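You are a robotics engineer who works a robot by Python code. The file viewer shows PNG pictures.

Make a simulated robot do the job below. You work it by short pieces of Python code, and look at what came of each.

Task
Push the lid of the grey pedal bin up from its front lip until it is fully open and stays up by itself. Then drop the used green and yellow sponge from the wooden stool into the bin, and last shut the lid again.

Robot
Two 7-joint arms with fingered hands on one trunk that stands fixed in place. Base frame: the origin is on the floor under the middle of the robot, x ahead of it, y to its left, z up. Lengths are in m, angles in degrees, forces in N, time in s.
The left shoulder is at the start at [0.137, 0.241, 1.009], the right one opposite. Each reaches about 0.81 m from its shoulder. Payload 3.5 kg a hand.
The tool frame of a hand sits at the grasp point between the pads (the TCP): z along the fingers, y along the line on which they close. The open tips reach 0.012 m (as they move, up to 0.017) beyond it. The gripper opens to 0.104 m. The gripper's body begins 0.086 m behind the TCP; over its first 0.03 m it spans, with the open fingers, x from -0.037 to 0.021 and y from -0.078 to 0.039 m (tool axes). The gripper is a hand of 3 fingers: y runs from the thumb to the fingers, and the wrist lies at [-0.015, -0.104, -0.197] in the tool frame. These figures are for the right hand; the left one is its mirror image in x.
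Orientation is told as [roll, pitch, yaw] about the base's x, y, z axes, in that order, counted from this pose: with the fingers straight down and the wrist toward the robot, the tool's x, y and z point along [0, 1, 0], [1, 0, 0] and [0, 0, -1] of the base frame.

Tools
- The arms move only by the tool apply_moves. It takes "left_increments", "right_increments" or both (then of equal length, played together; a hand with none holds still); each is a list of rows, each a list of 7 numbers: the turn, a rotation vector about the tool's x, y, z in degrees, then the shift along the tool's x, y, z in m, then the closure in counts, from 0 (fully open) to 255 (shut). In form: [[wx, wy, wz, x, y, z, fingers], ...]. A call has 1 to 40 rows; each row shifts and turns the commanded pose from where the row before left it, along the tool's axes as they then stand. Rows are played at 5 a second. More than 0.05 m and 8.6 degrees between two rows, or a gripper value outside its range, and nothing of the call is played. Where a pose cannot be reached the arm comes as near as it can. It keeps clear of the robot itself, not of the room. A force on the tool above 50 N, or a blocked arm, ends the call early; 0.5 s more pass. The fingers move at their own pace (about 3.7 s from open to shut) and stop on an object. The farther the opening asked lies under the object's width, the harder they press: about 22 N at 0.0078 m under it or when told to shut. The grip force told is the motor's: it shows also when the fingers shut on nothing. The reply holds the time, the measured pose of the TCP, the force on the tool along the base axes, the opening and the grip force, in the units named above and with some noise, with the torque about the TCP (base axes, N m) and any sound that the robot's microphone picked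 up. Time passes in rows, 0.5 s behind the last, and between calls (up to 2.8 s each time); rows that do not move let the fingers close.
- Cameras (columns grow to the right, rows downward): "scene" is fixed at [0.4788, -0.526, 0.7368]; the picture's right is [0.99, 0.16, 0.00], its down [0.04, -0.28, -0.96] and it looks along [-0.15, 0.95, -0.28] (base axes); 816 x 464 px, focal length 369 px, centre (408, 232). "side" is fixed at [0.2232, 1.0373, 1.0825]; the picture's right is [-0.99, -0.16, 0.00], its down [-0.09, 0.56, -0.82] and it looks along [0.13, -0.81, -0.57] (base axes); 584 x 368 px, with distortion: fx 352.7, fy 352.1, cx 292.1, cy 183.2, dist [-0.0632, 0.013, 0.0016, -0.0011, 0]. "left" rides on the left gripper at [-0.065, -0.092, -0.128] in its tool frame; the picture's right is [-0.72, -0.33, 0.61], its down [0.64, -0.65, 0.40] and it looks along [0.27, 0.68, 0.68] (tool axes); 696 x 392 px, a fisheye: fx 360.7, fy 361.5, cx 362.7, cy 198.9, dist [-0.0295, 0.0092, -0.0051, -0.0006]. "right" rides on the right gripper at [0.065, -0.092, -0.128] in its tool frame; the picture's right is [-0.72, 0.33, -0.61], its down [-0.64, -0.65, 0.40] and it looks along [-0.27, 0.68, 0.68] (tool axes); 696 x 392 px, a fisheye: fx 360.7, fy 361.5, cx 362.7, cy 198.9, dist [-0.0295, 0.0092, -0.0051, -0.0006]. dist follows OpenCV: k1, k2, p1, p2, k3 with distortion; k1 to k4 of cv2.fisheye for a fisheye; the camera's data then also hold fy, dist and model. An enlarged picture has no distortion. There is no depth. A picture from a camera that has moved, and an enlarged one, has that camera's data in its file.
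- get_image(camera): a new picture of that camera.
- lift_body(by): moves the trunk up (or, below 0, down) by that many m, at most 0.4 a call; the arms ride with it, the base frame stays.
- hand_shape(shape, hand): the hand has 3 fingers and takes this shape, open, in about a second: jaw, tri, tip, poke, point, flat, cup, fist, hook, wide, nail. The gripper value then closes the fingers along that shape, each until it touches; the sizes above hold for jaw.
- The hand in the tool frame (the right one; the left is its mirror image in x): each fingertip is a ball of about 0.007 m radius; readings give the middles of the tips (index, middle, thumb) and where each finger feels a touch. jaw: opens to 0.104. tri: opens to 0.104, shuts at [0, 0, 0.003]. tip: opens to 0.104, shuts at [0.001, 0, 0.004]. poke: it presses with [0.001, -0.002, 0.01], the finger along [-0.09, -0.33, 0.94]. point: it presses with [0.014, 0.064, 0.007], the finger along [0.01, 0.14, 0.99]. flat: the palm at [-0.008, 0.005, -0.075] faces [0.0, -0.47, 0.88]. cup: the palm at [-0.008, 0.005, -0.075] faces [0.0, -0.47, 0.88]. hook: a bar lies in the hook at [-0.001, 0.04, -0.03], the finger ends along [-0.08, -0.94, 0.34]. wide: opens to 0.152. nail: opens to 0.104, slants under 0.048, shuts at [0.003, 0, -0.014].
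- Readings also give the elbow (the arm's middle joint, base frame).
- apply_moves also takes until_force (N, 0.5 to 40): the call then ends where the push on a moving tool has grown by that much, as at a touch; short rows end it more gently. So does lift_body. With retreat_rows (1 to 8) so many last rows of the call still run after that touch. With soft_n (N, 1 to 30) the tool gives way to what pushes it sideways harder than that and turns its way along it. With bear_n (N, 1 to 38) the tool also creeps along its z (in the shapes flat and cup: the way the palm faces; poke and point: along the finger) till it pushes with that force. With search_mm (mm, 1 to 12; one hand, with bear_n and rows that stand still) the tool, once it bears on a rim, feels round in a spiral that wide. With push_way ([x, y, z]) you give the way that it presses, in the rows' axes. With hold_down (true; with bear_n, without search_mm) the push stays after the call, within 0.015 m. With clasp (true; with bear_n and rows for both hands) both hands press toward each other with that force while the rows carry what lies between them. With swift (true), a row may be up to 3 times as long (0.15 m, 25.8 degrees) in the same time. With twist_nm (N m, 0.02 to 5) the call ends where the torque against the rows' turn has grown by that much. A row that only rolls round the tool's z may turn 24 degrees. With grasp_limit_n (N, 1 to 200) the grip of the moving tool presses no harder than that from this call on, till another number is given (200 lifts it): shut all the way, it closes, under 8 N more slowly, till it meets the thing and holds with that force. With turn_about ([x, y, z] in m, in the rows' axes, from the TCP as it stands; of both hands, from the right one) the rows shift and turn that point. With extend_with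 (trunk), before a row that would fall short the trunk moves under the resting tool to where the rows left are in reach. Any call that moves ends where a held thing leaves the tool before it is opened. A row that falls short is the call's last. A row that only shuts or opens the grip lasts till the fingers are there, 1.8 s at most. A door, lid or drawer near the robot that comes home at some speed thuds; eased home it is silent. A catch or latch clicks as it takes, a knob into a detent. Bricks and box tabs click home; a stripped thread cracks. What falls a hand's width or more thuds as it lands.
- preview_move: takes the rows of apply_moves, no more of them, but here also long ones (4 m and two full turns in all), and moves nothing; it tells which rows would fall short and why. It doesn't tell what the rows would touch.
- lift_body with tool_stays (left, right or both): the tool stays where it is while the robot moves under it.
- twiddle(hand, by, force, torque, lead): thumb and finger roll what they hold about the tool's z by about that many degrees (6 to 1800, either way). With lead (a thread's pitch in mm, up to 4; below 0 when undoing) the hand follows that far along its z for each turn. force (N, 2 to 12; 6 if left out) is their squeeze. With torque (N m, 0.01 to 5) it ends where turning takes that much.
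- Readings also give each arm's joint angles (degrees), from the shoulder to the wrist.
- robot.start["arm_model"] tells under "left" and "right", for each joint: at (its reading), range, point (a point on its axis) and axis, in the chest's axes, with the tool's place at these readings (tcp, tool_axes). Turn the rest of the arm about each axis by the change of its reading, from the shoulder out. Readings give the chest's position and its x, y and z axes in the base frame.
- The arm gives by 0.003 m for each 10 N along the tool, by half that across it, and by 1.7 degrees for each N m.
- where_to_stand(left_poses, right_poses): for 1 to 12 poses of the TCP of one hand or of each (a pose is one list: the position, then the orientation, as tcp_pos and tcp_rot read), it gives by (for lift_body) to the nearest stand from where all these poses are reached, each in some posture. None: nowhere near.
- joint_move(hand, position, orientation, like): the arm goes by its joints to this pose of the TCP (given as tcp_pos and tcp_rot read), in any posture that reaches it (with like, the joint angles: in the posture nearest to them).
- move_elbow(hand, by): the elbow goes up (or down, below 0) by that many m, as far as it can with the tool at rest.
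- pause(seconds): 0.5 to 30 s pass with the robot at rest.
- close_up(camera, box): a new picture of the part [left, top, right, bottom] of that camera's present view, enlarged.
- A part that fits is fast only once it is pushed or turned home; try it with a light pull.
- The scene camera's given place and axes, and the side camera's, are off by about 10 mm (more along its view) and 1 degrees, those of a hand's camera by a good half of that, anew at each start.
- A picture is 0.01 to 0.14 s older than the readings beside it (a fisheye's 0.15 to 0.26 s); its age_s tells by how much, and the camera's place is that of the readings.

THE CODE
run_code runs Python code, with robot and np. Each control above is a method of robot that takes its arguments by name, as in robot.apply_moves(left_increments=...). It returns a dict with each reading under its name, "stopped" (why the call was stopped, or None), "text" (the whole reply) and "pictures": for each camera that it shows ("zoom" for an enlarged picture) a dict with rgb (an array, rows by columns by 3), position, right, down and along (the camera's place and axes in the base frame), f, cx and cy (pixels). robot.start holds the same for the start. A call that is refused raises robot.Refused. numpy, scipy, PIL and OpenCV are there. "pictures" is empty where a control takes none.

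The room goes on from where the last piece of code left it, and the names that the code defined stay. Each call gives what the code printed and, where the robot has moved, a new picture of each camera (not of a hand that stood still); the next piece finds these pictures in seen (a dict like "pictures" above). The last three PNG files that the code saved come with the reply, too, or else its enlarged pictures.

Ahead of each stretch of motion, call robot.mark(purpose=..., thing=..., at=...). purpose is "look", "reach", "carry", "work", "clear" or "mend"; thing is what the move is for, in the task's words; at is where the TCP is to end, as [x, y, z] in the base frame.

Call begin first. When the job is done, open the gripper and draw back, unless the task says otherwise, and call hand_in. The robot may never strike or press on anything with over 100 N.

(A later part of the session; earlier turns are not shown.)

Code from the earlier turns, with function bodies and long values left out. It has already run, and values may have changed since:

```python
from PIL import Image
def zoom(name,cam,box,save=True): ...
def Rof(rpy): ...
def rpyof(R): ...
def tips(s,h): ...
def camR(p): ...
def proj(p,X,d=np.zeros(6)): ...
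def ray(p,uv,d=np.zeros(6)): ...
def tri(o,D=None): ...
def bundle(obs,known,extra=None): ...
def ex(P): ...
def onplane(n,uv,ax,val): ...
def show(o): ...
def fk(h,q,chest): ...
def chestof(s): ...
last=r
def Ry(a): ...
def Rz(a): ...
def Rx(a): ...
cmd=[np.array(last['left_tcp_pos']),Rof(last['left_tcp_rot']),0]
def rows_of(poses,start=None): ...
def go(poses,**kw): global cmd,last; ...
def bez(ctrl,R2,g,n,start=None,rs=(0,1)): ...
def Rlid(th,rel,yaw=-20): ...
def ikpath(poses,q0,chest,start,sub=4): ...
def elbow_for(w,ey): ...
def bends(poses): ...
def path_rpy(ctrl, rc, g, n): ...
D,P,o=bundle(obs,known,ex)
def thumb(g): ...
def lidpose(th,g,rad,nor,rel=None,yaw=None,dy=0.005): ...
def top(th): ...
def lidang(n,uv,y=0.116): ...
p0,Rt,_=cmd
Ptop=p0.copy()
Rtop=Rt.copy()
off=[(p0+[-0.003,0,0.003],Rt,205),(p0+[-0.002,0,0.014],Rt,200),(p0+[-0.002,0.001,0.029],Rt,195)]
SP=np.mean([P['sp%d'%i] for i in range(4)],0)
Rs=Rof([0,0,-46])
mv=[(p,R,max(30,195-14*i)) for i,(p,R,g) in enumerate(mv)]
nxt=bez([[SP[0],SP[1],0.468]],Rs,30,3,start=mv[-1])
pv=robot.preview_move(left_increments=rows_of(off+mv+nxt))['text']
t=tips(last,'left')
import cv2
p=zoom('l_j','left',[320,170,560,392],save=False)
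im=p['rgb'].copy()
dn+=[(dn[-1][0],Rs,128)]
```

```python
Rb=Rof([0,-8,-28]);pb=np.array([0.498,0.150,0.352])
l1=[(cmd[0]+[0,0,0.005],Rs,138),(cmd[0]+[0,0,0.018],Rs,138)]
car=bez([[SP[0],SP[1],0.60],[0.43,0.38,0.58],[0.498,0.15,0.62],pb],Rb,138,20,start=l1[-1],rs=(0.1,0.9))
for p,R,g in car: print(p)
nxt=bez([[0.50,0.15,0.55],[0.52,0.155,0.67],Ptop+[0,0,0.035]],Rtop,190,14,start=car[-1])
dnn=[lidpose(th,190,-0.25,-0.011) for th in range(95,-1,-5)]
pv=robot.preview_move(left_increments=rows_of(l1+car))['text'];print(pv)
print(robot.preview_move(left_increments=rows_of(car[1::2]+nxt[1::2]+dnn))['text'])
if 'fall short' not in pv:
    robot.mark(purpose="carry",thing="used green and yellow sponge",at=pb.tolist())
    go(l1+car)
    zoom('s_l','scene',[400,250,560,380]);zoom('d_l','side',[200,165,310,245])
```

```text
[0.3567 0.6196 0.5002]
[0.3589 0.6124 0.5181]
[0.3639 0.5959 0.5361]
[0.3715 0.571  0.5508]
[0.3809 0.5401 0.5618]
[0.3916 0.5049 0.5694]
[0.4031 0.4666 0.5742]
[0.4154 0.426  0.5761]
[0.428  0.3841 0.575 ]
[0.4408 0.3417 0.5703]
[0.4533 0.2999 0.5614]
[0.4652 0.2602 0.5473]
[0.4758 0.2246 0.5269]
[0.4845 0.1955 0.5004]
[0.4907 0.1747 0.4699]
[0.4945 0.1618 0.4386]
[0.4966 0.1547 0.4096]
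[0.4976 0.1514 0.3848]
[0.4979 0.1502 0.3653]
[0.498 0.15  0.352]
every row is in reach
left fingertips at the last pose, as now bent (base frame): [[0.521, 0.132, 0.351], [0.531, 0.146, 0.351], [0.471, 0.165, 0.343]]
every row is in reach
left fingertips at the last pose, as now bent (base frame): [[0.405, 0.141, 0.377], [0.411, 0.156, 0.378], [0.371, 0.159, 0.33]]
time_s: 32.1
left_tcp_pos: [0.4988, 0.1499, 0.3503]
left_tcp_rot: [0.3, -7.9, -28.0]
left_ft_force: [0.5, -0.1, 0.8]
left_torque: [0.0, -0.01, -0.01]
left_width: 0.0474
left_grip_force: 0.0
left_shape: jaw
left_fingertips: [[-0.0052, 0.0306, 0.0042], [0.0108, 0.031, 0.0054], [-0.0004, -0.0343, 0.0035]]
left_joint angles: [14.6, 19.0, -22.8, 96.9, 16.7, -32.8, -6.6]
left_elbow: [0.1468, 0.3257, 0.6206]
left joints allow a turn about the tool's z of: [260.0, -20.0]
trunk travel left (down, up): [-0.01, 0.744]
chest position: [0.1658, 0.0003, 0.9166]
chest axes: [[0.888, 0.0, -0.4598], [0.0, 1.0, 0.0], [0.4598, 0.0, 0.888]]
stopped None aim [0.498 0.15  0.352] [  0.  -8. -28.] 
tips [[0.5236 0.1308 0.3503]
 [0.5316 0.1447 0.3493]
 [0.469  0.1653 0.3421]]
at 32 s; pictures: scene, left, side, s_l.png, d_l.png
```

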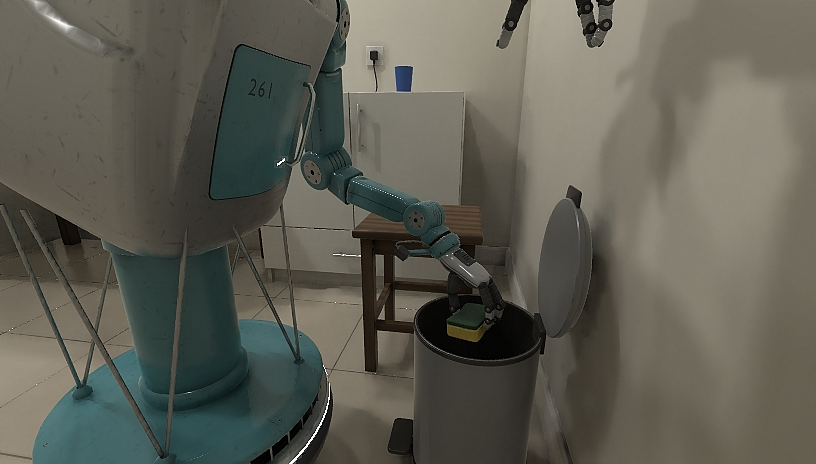

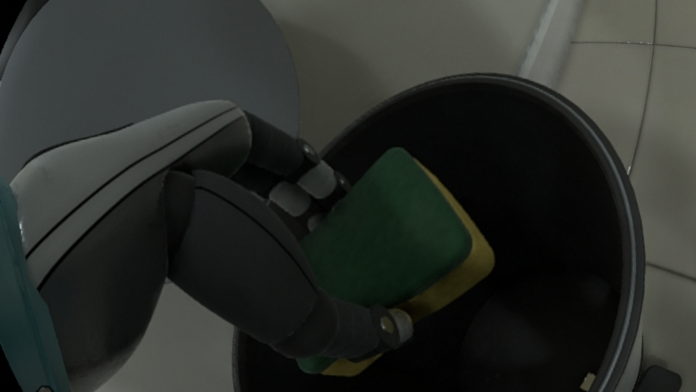

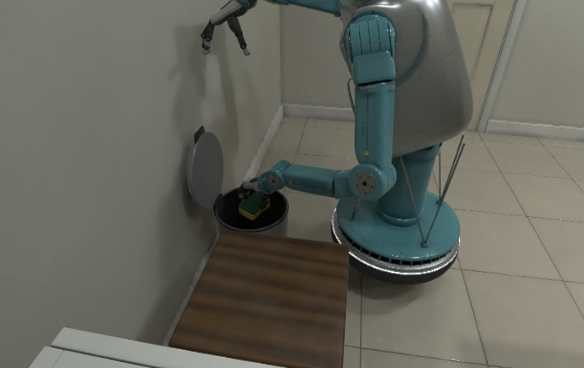

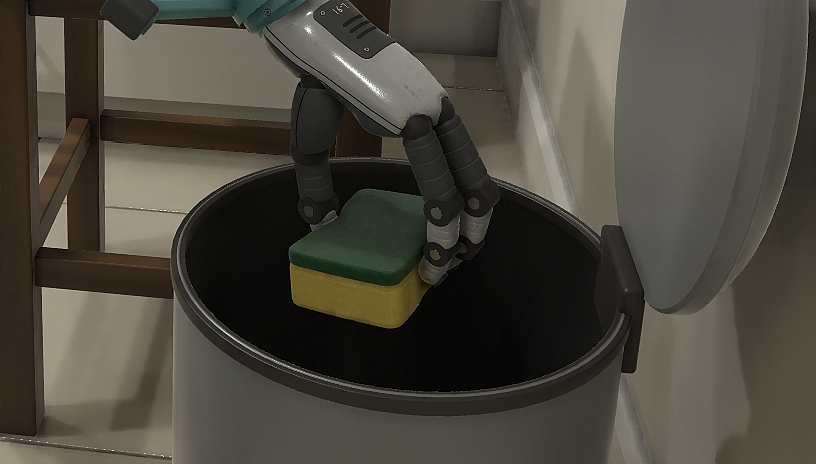

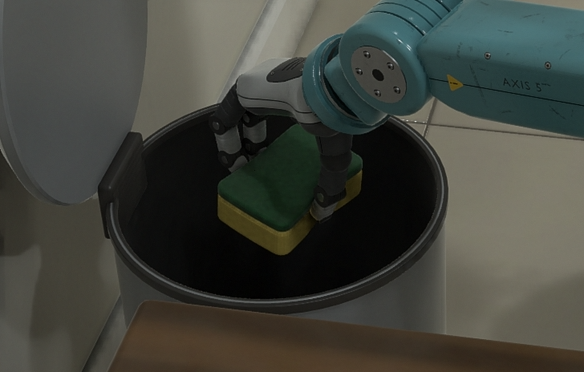

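```python
robot.mark(purpose="clear",thing="used green and yellow sponge (drop it into the bin)",at=pb.tolist())
go([(cmd[0],cmd[1],45)])
p=zoom('l_m','left',[400,200,690,392],save=False)
Image.fromarray((255*(p['rgb']/255.)**0.6).astype(np.uint8)).save('l_m.png')
```

```text
time_s: 33.1
left_tcp_pos: [0.4987, 0.1501, 0.3508]
left_tcp_rot: [0.3, -7.9, -28.0]
left_ft_force: [0.4, -0.2, -0.1]
left_mean force: [0.23, 0.23, -0.03]
left_torque: [0.01, 0.02, -0.01]
left_width: 0.0847
left_grip_force: 0.1
left_shape: jaw
left_fingertips: [[-0.0053, 0.0504, 0.0041], [0.0103, 0.0511, 0.0044], [0.0001, -0.0511, 0.0026]]
left_joint angles: [14.5, 19.0, -22.8, 97.0, 16.6, -32.8, -6.5]
left_elbow: [0.1468, 0.3257, 0.6206]
left joints allow a turn about the tool's z of: [260.0, -20.0]
trunk travel left (down, up): [-0.01, 0.744]
chest position: [0.1657, 0.0003, 0.9166]
chest axes: [[0.8881, 0.0, -0.4597], [0.0, 1.0, 0.0], [0.4597, 0.0, 0.8881]]
heard: thud
stopped None aim [0.498 0.15  0.352] [  0.  -8. -28.] 
tips [[0.5408 0.1217 0.3536]
 [0.5488 0.1352 0.3535]
 [0.4544 0.1738 0.3412]]
at 33 s; pictures: scene, left, side, l_m.png
```

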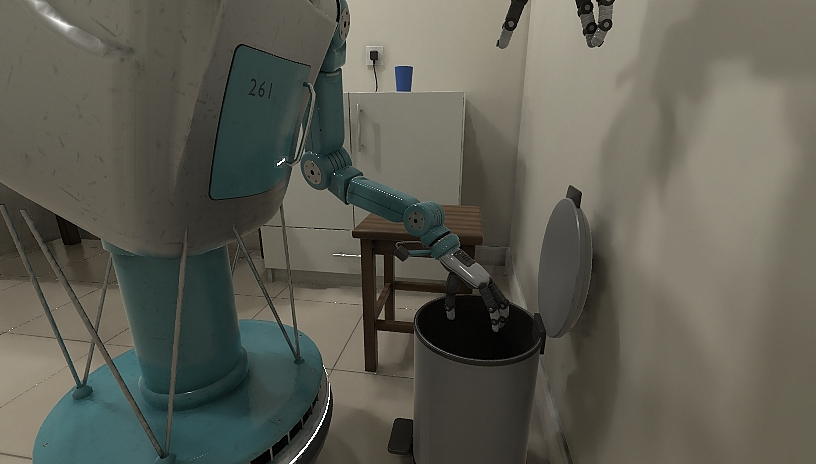

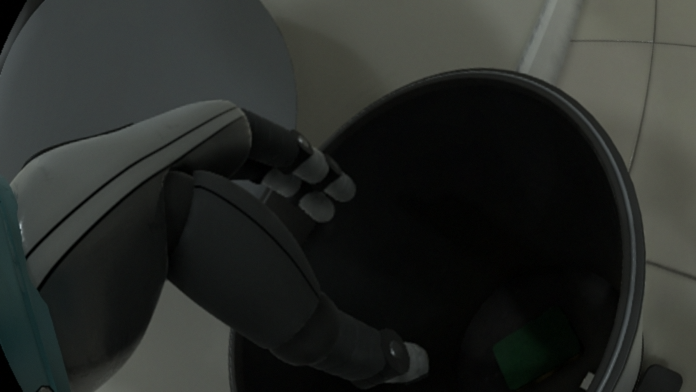

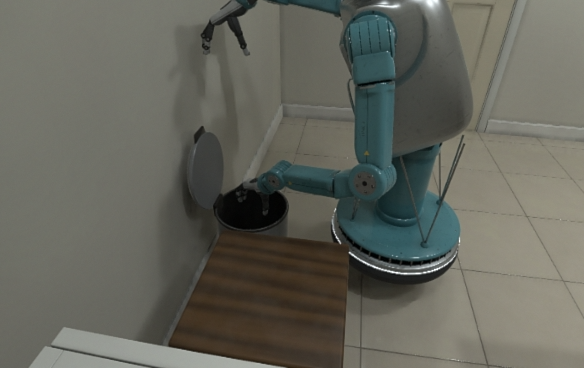

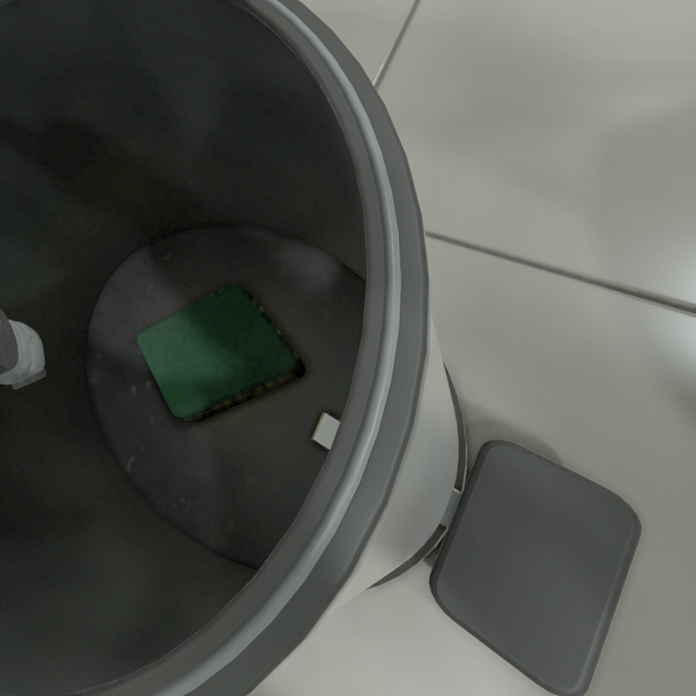

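```python
G=195
def downpose(th):
    rel=np.interp(th,[0,60,85,95],[-38,-0.2,21,31.5])
    return lidpose(th,np.interp(th,[10,58],[85,G]),np.interp(th,[0,15,60,85,95],[-0.258,-0.257,-0.252,-0.244,-0.2405]),np.interp(th,[0,40],[-0.016,-0.011]),rel=rel)
pt,Rt,_=downpose(94.3);print(pt,rpyof(Rt))
a=bez([[0.50,0.15,0.52],[0.52,0.155,0.69],pt+[-0.012,0,0.04]],Rt,G,14,rs=(0.05,0.85))
a=[(p,R,min(G,45+14*(i+1))) for i,(p,R,g) in enumerate(a)]
a+=[(pt+d,Rt,G) for d in ([-0.003,0,0.035],[0.001,0,0.025],[0.001,0,0.014],[0.0005,0,0.005],[0,0,0])]
for p,R,g in a: print(p,g,'finger',p+R@[0,-thumb(g)[1],0.004])
ths=[93,91,88,85,82,78,74,70,65,60,55,50,45,40,35,30,25,20,16,12,9,6.5,4.5,3,2,1.2,0.5,-0.2,-0.9,-1.6]
cl=[downpose(t) for t in ths]
pv=robot.preview_move(left_increments=rows_of(a+cl[1::2]))['text'];print(pv)
if 'fall short' not in pv:
    robot.mark(purpose="reach",thing="front lip of the open lid",at=pt.tolist())
    go(a)
    zoom('s_n','scene',[545,155,645,245]);zoom('d_n','side',[165,105,245,175])
```

```text
[0.6499 0.1578 0.6033] [-10.6303 -26.0116   5.4298]
[0.4982 0.15   0.364 ] 59 finger [0.5405 0.1275 0.3667]
[0.4986 0.1501 0.383 ] 73 finger [0.539  0.1296 0.386 ]
[0.4994 0.1502 0.4078] 87 finger [0.5382 0.1327 0.4116]
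[0.501  0.1504 0.4373] 101 finger [0.5378 0.136  0.4418]
[0.5036 0.1508 0.4701] 115 finger [0.5384 0.1394 0.4754]
[0.5078 0.1513 0.5052] 129 finger [0.5404 0.1429 0.5111]
[0.5143 0.152  0.541 ] 143 finger [0.5443 0.1463 0.5473]
[0.5238 0.1528 0.5762] 157 finger [0.5513 0.1495 0.5825]
[0.5378 0.1538 0.6085] 171 finger [0.5626 0.1525 0.6147]
[0.5579 0.155  0.6344] 185 finger [0.5799 0.1551 0.6402]
[0.5834 0.1561 0.6488] 195 finger [0.6033 0.1573 0.6541]
[0.6079 0.157  0.6509] 195 finger [0.6279 0.1582 0.6562]
[0.6266 0.1576 0.6473] 195 finger [0.6465 0.1587 0.6526]
[0.6379 0.1578 0.6433] 195 finger [0.6579 0.159  0.6487]
[0.6469 0.1578 0.6383] 195 finger [0.6669 0.159  0.6437]
[0.6509 0.1578 0.6283] 195 finger [0.6709 0.159  0.6337]
[0.6509 0.1578 0.6173] 195 finger [0.6709 0.159  0.6227]
[0.6504 0.1578 0.6083] 195 finger [0.6704 0.159  0.6137]
[0.6499 0.1578 0.6033] 195 finger [0.6699 0.159  0.6087]
every row is in reach
left fingertips at the last pose, as now bent (base frame): [[0.42, 0.132, 0.4], [0.426, 0.148, 0.401], [0.365, 0.158, 0.32]]
time_s: 37.2
left_tcp_pos: [0.6497, 0.1594, 0.6035]
left_tcp_rot: [-10.5, -26.4, 5.6]
left_ft_force: [-0.3, -0.1, 0.6]
left_torque: [0.01, -0.03, -0.02]
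left_width: 0.0237
left_grip_force: 0.0
left_shape: jaw
left_fingertips: [[-0.0059, 0.0189, 0.0035], [0.0112, 0.0184, 0.0041], [0.0003, -0.0195, 0.0029]]
left_joint angles: [31.9, 12.1, -18.2, 120.5, -7.5, -59.7, 32.1]
left_elbow: [0.2333, 0.2957, 0.6123]
left joints allow a turn about the tool's z of: [210.0, -40.0]
trunk travel left (down, up): [-0.01, 0.744]
chest position: [0.1652, -0.0013, 0.9161]
chest axes: [[0.8879, 0.0, -0.4601], [0.0, 1.0, 0.0], [0.4601, 0.0, 0.8879]]
stopped None aim [0.6499 0.1578 0.6033] [-10.6303 -26.0116   5.4298] 
tips [[0.6682 0.1547 0.6098]
 [0.6678 0.1715 0.6062]
 [0.6336 0.1576 0.5922]]
at 37 s; pictures: scene, left, side, s_n.png, d_n.png
```

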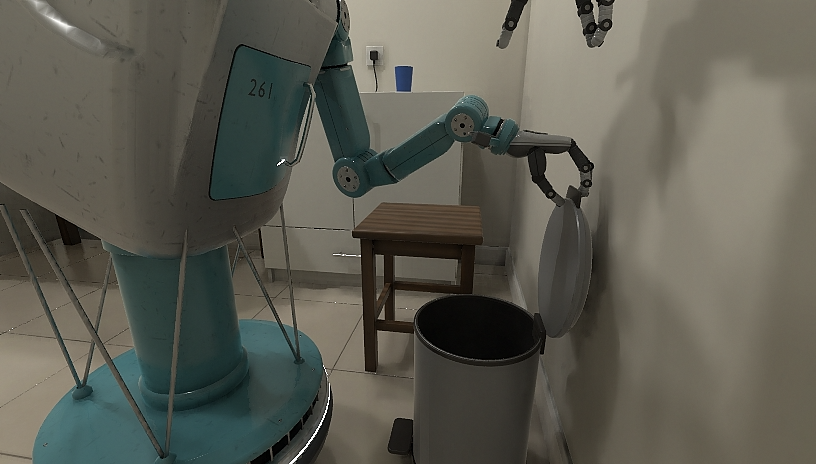

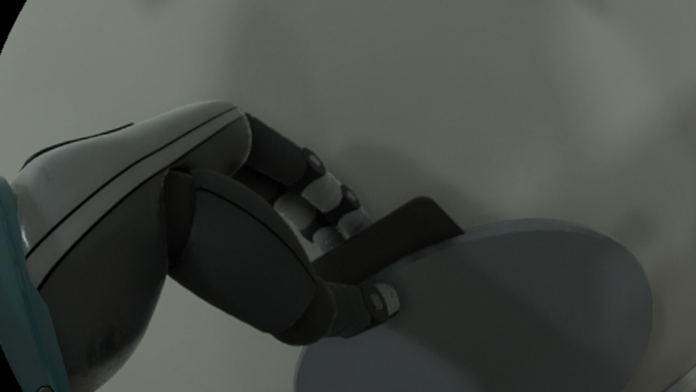

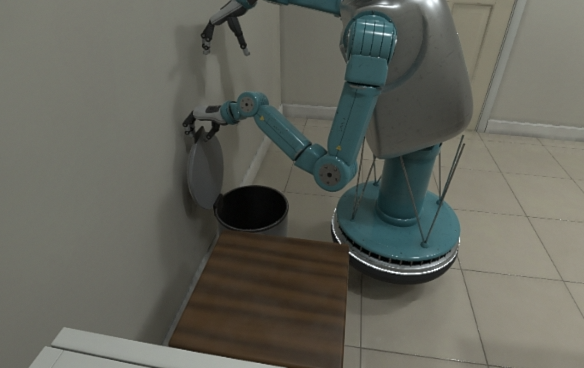

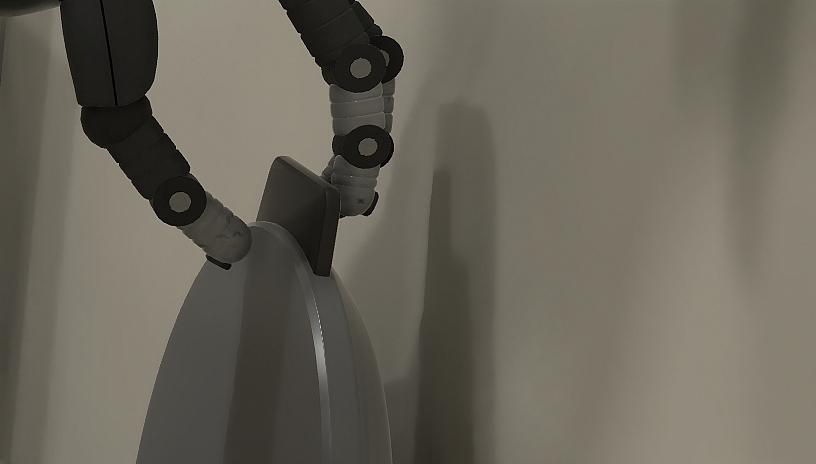

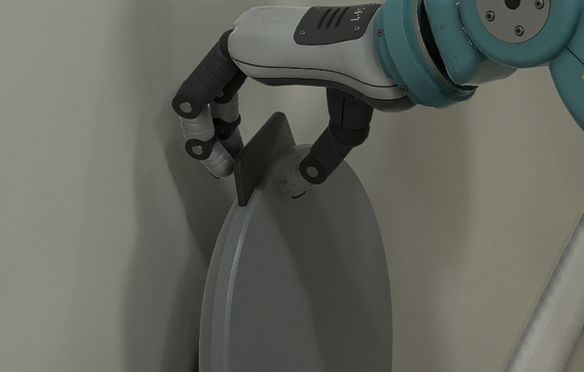

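```python
ths=[93,91,88.5,85.5,82,78,74,70,65,60,55,50,45,40,35,30,25,20,15,11,8,6,4.5,3.3,2.4,1.6,0.9,0.2,-0.6,-1.4]
cl=[downpose(t) for t in ths]
pv=robot.preview_move(left_increments=rows_of(cl))['text'];print(pv)
if 'fall short' not in pv:
    robot.mark(purpose="work",thing="lid of the grey pedal bin (shut it)",at=cl[-1][0].tolist())
    go(cl)
    zoom('s_o','scene',[380,260,580,380]);zoom('l_o','left',[300,200,530,392])
```

```text
every row is in reach
left fingertips at the last pose, as now bent (base frame): [[0.403, 0.138, 0.376], [0.409, 0.154, 0.377], [0.383, 0.152, 0.346]]
time_s: 43.7
left_tcp_pos: [0.3915, 0.1506, 0.3635]
left_tcp_rot: [1.3, -53.7, -19.8]
left_ft_force: [1.1, 0.5, 0.2]
left_torque: [-0.03, -0.02, 0.01]
left_width: 0.0683
left_grip_force: 0.0
left_shape: jaw
left_fingertips: [[-0.0063, 0.0418, 0.0038], [0.0113, 0.0416, 0.0039], [0.0, -0.0434, 0.0032]]
left_joint angles: [-5.2, 0.7, -2.3, 69.2, -20.3, 55.7, 10.6]
left_elbow: [0.0455, 0.2431, 0.6373]
left joints allow a turn about the tool's z of: [100.0, -10.0]
trunk travel left (down, up): [-0.01, 0.744]
chest position: [0.1651, -0.0013, 0.9162]
chest axes: [[0.8879, 0.0, -0.46], [0.0, 1.0, 0.0], [0.46, 0.0, 0.8879]]
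stopped None aim [0.3905 0.1478 0.3649] [  0.7684 -53.3202 -19.751 ] 
tips [[0.4157 0.1353 0.3949]
 [0.4213 0.152  0.3949]
 [0.3698 0.1585 0.3266]]
at 44 s; pictures: scene, left, side, s_o.png, l_o.png
```

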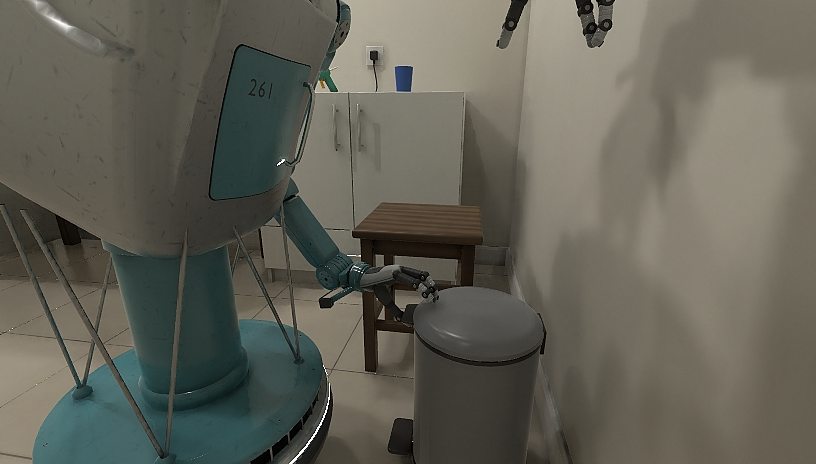

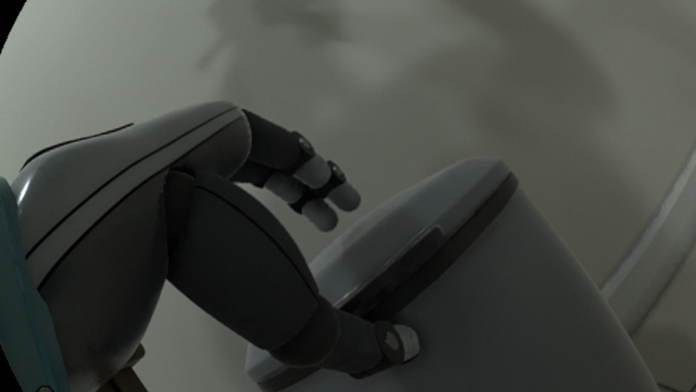

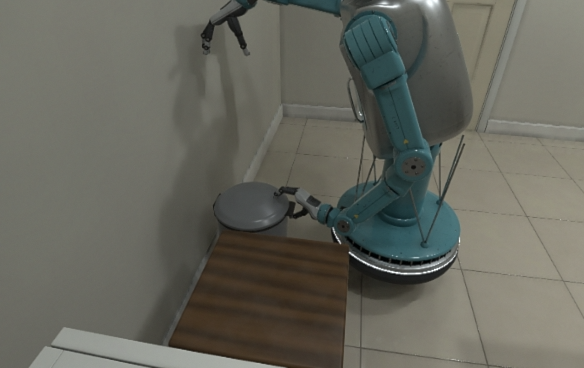

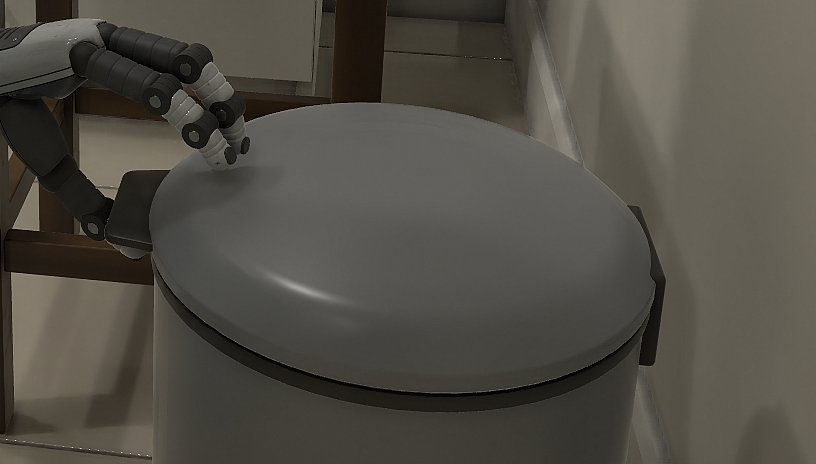

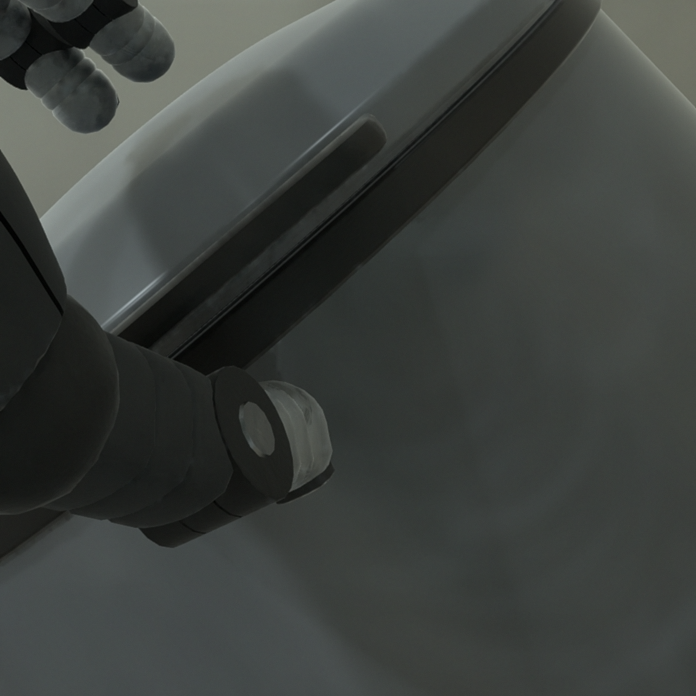

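```python
p0,Rc,_=cmd
a=[(p0+[-0.008,0.002,0],Rc,78),(p0+[-0.019,0.005,0.002],Rc,66),(p0+[-0.027,0.009,0.011],Rc,54),(p0+[-0.028,0.013,0.028],Rc,42)]
b=bez([p0+[-0.028,0.02,0.08],[0.375,0.20,0.52]],Rof([0,-42,-19]),0,6,start=a[-1])
for p,R,g in a+b: print(p,'thumb',p+R@thumb(85),p+R@thumb(g),'wrist',p+R@[.015,-.104,-.197])
pv=robot.preview_move(left_increments=rows_of(a+b))['text'];print(pv)
if 'fall short' not in pv:
    robot.mark(purpose="clear",thing="lid of the grey pedal bin",at=[0.375,0.20,0.52])
    go(a+b)
    zoom('s_p','scene',[380,260,580,380]);zoom('d_p','side',[200,165,310,245]);zoom('s_q','scene',[340,180,500,270])
```

```text
[0.3825 0.1498 0.3649] thumb [0.3605 0.157  0.3287] [0.3597 0.1573 0.3276] wrist [0.1794 0.2358 0.3993]
[0.3715 0.1528 0.3669] thumb [0.3495 0.16   0.3307] [0.3474 0.1607 0.3278] wrist [0.1684 0.2388 0.4013]
[0.3635 0.1568 0.3759] thumb [0.3415 0.164  0.3397] [0.3381 0.1652 0.335 ] wrist [0.1604 0.2428 0.4103]
[0.3625 0.1608 0.3929] thumb [0.3405 0.168  0.3567] [0.3359 0.1697 0.3501] wrist [0.1594 0.2468 0.4273]
[0.3627 0.1629 0.4064] thumb [0.34   0.1704 0.3707] [0.3306 0.1737 0.3579] wrist [0.1603 0.2487 0.4452]
[0.3639 0.1682 0.4299] thumb [0.3399 0.1759 0.395 ] [0.3301 0.1794 0.3826] wrist [0.1629 0.2534 0.4764]
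[0.3664 0.1764 0.4579] thumb [0.341  0.1845 0.4241] [0.3307 0.1882 0.4122] wrist [0.1674 0.2608 0.5137]
[0.3697 0.186  0.4853] thumb [0.343  0.1946 0.4528] [0.3322 0.1983 0.4413] wrist [0.1732 0.2696 0.5504]
[0.373  0.1948 0.5075] thumb [0.3451 0.2037 0.476 ] [0.334  0.2075 0.4649] wrist [0.1787 0.2775 0.5801]
[0.375 0.2   0.52 ] thumb [0.3465 0.2091 0.4891] [0.3351 0.213  0.4782] wrist [0.1822 0.2823 0.5968]
every row is in reach
left fingertips at the last pose, as now bent (base frame): [[0.405, 0.184, 0.544], [0.411, 0.2, 0.544], [0.347, 0.21, 0.488]]
time_s: 46.1
left_tcp_pos: [0.3741, 0.1995, 0.5176]
left_tcp_rot: [0.3, -42.0, -19.1]
left_ft_force: [-1.1, 0.0, -0.2]
left_torque: [-0.03, -0.02, 0.0]
left_width: 0.0985
left_grip_force: 0.1
left_shape: jaw
left_fingertips: [[-0.006, 0.0575, 0.0034], [0.011, 0.0591, 0.0039], [-0.0001, -0.0597, 0.0022]]
left_joint angles: [-33.1, 19.8, -3.1, 126.2, -5.0, 15.2, 11.4]
left_elbow: [-0.049, 0.3416, 0.7415]
left joints allow a turn about the tool's z of: [80.0, -30.0]
trunk travel left (down, up): [-0.01, 0.744]
chest position: [0.165, -0.0013, 0.9165]
chest axes: [[0.8881, 0.0, -0.4597], [0.0, 1.0, 0.0], [0.4597, 0.0, 0.8881]]
stopped None aim [0.375 0.2   0.52 ] [ -0. -42. -19.] 
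tips [[0.4147 0.1791 0.5535]
 [0.4216 0.1947 0.5543]
 [0.3335 0.2135 0.476 ]]
at 46 s; pictures: scene, left, side, s_p.png, d_p.png, s_q.png
```

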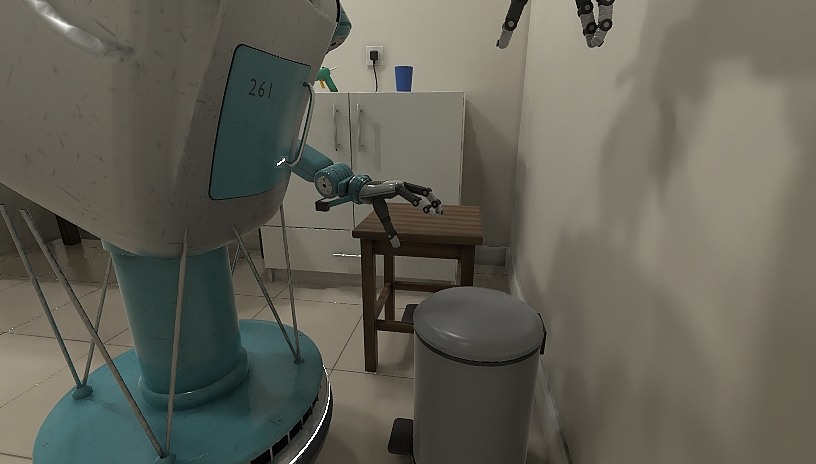

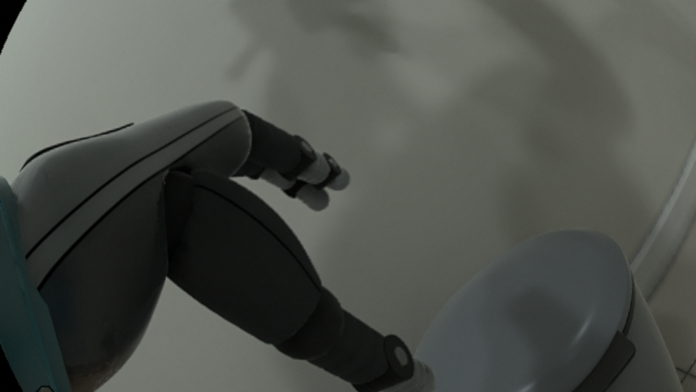

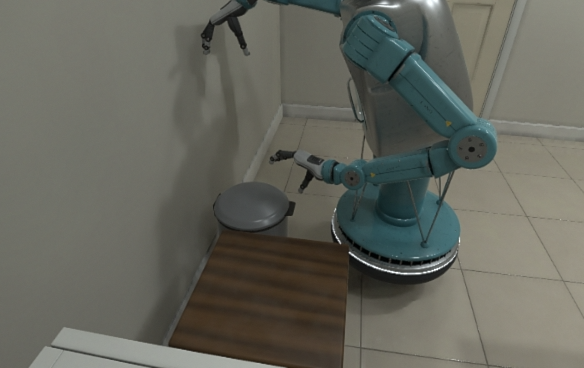

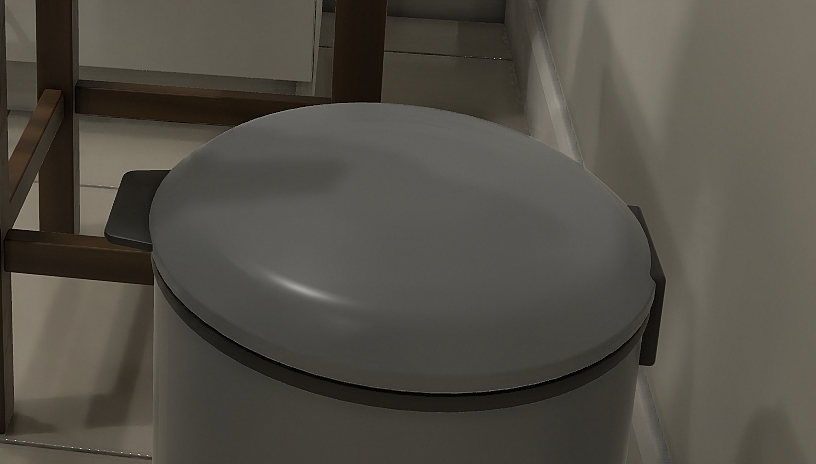

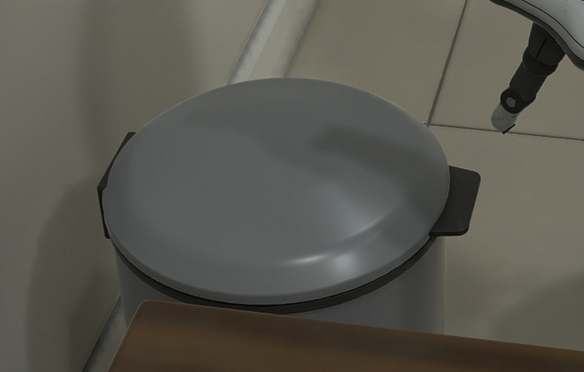

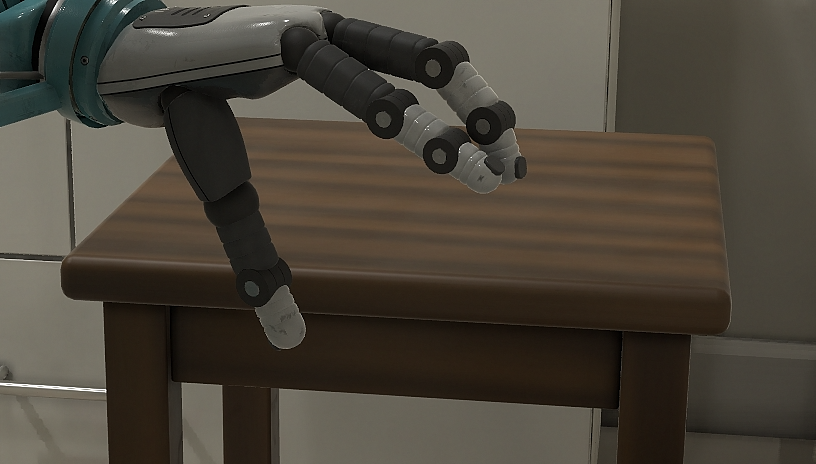

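Request:
hand_in()

```text
Handed in.
```

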